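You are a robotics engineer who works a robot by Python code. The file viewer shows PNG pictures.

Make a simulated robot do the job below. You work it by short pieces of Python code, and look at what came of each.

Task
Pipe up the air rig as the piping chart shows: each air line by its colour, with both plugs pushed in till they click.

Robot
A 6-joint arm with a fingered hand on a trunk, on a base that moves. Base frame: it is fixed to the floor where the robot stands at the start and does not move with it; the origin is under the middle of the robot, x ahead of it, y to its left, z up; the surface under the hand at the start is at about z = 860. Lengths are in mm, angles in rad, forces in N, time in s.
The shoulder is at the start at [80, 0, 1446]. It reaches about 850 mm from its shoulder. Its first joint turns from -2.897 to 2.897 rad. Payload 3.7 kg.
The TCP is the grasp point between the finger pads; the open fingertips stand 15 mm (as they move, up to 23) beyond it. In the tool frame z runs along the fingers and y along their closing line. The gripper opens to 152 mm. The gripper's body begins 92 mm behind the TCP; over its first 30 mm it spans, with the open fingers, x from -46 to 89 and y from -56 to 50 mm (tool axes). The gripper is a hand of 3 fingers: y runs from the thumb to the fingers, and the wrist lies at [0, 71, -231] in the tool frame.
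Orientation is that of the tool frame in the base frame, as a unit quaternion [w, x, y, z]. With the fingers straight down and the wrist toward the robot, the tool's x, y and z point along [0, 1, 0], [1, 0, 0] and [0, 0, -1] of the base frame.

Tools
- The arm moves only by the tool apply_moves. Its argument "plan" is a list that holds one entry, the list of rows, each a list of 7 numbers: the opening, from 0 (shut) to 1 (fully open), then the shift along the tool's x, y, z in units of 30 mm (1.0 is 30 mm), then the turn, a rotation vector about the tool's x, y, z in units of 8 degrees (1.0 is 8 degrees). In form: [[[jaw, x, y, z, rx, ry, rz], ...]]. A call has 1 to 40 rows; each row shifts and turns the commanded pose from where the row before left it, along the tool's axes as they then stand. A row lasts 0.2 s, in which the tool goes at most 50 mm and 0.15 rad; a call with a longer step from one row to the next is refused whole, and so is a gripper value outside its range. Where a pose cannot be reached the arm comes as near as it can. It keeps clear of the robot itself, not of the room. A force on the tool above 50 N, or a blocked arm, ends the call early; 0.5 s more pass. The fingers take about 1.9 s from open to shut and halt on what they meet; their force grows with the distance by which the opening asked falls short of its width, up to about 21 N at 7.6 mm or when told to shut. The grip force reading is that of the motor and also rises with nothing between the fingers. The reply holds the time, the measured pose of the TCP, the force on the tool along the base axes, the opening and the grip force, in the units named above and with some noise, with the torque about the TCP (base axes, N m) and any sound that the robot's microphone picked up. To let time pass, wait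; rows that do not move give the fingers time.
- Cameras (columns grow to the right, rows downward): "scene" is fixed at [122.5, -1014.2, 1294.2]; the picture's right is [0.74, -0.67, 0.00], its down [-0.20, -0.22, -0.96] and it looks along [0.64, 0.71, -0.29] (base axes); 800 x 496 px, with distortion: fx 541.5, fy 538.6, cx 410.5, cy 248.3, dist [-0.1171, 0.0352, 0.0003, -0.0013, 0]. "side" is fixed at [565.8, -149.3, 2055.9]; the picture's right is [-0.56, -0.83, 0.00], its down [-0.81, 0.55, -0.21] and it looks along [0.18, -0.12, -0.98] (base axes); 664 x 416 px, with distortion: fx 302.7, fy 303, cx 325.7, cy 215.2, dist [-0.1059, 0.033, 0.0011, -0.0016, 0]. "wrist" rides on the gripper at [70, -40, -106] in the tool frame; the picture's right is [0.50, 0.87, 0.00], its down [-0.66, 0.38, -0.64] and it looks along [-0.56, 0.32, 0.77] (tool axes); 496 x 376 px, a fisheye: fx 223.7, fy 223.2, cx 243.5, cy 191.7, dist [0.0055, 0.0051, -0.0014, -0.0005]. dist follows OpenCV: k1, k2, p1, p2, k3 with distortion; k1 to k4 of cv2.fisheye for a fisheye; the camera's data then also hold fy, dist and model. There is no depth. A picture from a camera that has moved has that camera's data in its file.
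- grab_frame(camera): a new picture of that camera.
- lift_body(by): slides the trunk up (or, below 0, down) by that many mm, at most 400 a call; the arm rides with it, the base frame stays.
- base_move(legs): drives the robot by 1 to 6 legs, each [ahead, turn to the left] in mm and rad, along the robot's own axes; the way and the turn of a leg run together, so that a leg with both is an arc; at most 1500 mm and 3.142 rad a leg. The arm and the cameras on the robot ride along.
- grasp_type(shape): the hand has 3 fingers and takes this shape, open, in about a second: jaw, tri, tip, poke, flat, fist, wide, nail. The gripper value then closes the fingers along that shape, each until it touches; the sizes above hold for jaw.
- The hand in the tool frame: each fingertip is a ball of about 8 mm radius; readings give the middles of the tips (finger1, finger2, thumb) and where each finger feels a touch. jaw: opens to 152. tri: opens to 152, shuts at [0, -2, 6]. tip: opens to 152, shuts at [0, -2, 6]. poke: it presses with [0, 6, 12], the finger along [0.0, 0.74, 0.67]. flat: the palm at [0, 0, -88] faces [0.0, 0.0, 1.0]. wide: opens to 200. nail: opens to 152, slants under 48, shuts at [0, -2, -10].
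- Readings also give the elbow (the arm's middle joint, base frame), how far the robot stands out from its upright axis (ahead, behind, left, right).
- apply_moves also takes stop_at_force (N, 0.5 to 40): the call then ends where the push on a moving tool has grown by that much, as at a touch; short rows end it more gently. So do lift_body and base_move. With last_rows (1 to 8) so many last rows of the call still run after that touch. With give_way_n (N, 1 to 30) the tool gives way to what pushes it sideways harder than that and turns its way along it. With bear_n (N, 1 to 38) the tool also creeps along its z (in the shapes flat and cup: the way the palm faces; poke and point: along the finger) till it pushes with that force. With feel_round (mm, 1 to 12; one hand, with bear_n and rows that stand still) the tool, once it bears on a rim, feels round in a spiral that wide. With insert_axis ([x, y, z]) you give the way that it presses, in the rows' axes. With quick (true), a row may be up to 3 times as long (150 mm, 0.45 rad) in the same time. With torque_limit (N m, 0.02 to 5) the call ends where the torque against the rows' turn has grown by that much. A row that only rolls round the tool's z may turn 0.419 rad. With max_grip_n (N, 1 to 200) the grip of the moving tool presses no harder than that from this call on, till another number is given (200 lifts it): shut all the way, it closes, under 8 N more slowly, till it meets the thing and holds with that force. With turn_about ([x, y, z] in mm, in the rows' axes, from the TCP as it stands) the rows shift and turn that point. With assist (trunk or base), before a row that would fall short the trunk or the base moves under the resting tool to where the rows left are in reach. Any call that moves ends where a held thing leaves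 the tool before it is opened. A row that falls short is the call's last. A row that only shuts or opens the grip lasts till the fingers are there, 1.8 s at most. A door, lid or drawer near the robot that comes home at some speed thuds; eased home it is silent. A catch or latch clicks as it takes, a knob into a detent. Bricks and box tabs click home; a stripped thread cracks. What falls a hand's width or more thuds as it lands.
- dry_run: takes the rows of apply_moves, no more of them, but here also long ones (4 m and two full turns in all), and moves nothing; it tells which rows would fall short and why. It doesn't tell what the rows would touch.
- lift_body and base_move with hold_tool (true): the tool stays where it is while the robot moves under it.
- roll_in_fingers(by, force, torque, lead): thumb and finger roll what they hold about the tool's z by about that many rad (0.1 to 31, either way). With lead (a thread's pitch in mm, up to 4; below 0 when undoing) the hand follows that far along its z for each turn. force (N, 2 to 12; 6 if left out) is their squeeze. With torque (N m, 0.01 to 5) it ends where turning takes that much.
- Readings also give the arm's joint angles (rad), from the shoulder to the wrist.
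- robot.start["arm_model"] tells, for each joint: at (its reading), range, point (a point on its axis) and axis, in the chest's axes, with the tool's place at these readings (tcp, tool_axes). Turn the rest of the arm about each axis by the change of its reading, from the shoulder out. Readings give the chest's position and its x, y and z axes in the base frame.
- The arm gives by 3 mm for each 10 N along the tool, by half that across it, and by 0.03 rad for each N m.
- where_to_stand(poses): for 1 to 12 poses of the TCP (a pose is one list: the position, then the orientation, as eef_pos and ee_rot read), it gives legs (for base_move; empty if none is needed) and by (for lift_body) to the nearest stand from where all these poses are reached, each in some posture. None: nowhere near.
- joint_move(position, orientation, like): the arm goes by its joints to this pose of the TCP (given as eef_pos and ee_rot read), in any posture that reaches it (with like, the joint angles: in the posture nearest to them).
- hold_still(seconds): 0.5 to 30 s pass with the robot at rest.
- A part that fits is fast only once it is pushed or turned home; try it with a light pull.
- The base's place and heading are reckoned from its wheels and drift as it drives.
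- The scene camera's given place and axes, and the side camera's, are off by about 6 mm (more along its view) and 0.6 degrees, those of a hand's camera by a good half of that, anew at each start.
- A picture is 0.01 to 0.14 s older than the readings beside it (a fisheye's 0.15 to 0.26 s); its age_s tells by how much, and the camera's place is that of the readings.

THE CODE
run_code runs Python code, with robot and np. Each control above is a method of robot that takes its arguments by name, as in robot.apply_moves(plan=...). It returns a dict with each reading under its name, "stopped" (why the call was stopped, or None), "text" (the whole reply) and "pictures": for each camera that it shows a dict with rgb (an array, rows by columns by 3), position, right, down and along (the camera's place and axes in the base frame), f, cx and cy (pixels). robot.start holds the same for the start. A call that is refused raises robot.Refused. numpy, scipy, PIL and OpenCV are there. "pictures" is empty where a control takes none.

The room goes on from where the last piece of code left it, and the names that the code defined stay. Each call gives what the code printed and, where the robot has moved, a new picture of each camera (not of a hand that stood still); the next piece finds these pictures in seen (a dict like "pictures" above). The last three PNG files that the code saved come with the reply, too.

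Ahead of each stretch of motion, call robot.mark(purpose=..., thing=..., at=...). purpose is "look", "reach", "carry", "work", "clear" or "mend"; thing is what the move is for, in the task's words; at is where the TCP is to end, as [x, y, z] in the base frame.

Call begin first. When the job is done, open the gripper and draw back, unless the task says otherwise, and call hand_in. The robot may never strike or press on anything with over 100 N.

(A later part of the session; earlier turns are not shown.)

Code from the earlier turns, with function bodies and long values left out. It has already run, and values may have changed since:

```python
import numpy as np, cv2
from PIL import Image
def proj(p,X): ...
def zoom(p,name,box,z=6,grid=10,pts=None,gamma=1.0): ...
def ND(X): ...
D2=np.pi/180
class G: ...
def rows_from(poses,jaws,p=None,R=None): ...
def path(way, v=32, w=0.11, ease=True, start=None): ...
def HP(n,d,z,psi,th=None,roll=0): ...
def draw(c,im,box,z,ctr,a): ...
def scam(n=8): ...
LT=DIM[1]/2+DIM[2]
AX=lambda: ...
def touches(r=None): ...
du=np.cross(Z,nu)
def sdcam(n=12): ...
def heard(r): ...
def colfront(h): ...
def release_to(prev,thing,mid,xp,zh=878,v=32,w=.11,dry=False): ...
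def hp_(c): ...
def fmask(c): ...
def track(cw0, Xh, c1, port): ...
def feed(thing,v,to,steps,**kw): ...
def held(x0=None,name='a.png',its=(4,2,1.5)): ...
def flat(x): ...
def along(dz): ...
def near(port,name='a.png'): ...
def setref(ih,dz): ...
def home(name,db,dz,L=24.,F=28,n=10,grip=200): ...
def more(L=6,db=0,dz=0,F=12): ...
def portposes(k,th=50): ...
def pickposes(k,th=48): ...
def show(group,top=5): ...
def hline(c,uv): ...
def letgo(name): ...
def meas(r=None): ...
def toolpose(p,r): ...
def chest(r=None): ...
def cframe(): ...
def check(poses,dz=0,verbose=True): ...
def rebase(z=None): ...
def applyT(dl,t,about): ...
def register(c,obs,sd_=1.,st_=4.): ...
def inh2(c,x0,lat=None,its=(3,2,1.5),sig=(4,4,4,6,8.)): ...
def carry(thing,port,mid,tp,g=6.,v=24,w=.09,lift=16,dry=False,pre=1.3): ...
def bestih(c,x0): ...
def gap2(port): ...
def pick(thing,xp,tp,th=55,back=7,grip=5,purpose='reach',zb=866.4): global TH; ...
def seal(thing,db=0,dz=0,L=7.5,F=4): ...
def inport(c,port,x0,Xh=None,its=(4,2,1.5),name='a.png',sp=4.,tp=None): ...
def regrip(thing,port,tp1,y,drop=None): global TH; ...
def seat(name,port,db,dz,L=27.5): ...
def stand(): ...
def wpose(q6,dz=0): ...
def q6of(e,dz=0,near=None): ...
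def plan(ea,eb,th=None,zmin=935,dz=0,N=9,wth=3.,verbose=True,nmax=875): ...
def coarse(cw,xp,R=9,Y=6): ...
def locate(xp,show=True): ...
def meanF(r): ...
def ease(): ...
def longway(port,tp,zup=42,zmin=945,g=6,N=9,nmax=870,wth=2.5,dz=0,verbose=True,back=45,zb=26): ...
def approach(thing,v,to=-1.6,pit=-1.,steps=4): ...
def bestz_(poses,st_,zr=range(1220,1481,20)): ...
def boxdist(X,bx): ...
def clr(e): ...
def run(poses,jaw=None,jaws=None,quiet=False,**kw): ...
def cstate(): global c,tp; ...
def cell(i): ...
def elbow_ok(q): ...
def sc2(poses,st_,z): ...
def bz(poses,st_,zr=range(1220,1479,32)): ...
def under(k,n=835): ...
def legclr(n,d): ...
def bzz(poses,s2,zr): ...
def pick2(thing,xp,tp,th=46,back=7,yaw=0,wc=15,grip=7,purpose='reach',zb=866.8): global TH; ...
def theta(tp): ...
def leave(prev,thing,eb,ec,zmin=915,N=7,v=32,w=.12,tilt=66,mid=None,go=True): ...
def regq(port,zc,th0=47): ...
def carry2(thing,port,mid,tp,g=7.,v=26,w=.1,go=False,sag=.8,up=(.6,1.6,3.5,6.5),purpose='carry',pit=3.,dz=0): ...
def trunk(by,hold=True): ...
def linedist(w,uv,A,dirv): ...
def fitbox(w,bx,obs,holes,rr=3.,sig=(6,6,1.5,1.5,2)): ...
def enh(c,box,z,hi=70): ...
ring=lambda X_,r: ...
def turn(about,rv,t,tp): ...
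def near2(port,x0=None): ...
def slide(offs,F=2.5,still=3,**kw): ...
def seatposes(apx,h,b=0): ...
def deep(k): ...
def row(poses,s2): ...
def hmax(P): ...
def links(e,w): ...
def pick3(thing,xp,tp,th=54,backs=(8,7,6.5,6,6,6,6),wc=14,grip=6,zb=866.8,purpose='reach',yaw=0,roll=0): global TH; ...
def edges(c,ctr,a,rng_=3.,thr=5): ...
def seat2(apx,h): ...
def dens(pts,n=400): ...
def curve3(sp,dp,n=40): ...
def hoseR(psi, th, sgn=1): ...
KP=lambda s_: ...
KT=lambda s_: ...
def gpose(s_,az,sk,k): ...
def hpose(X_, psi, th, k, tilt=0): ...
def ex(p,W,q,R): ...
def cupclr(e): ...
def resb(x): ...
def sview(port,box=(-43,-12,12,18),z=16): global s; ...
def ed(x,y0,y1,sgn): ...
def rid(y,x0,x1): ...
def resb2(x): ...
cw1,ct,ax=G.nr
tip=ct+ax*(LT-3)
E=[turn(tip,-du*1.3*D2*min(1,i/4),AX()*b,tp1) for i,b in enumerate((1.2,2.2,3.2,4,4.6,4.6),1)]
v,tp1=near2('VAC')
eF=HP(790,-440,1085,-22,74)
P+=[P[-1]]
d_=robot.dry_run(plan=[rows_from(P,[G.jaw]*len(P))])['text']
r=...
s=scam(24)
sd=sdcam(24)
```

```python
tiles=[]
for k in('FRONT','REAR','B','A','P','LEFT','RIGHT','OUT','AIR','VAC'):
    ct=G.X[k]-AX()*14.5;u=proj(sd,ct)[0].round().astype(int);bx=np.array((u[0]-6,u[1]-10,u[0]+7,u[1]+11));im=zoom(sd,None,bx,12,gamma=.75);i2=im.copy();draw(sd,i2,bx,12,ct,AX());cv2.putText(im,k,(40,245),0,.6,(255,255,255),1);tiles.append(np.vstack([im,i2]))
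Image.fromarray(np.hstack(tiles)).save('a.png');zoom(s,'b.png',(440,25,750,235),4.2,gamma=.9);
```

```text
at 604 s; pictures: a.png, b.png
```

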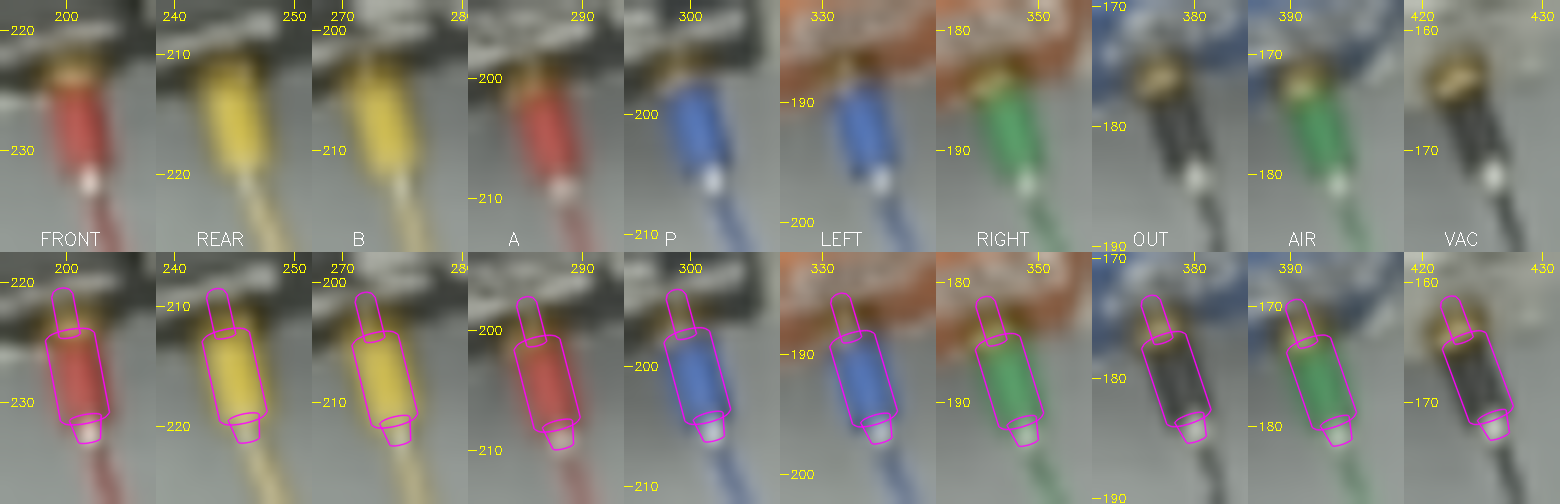

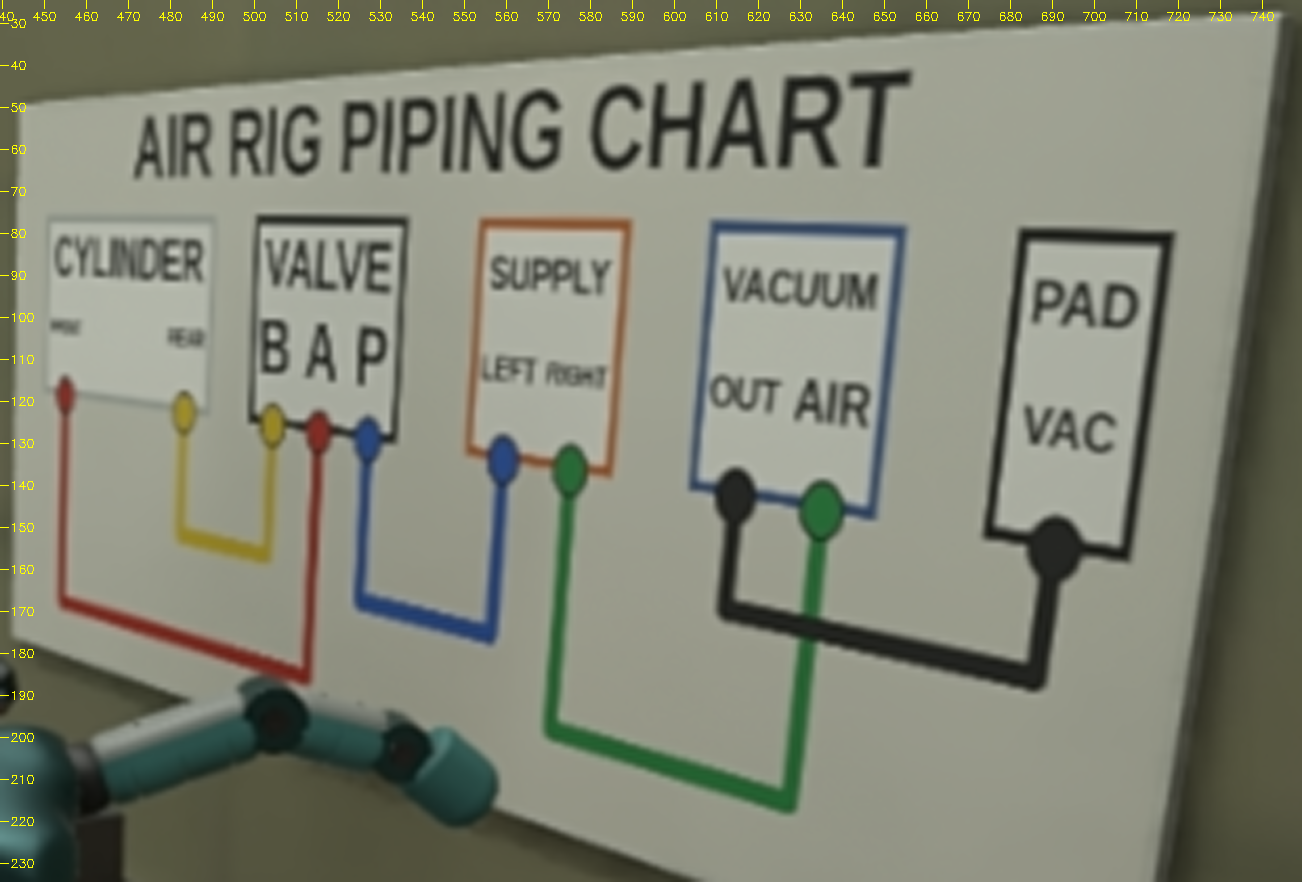

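Request:
hand_in()

```text
Handed in.
```

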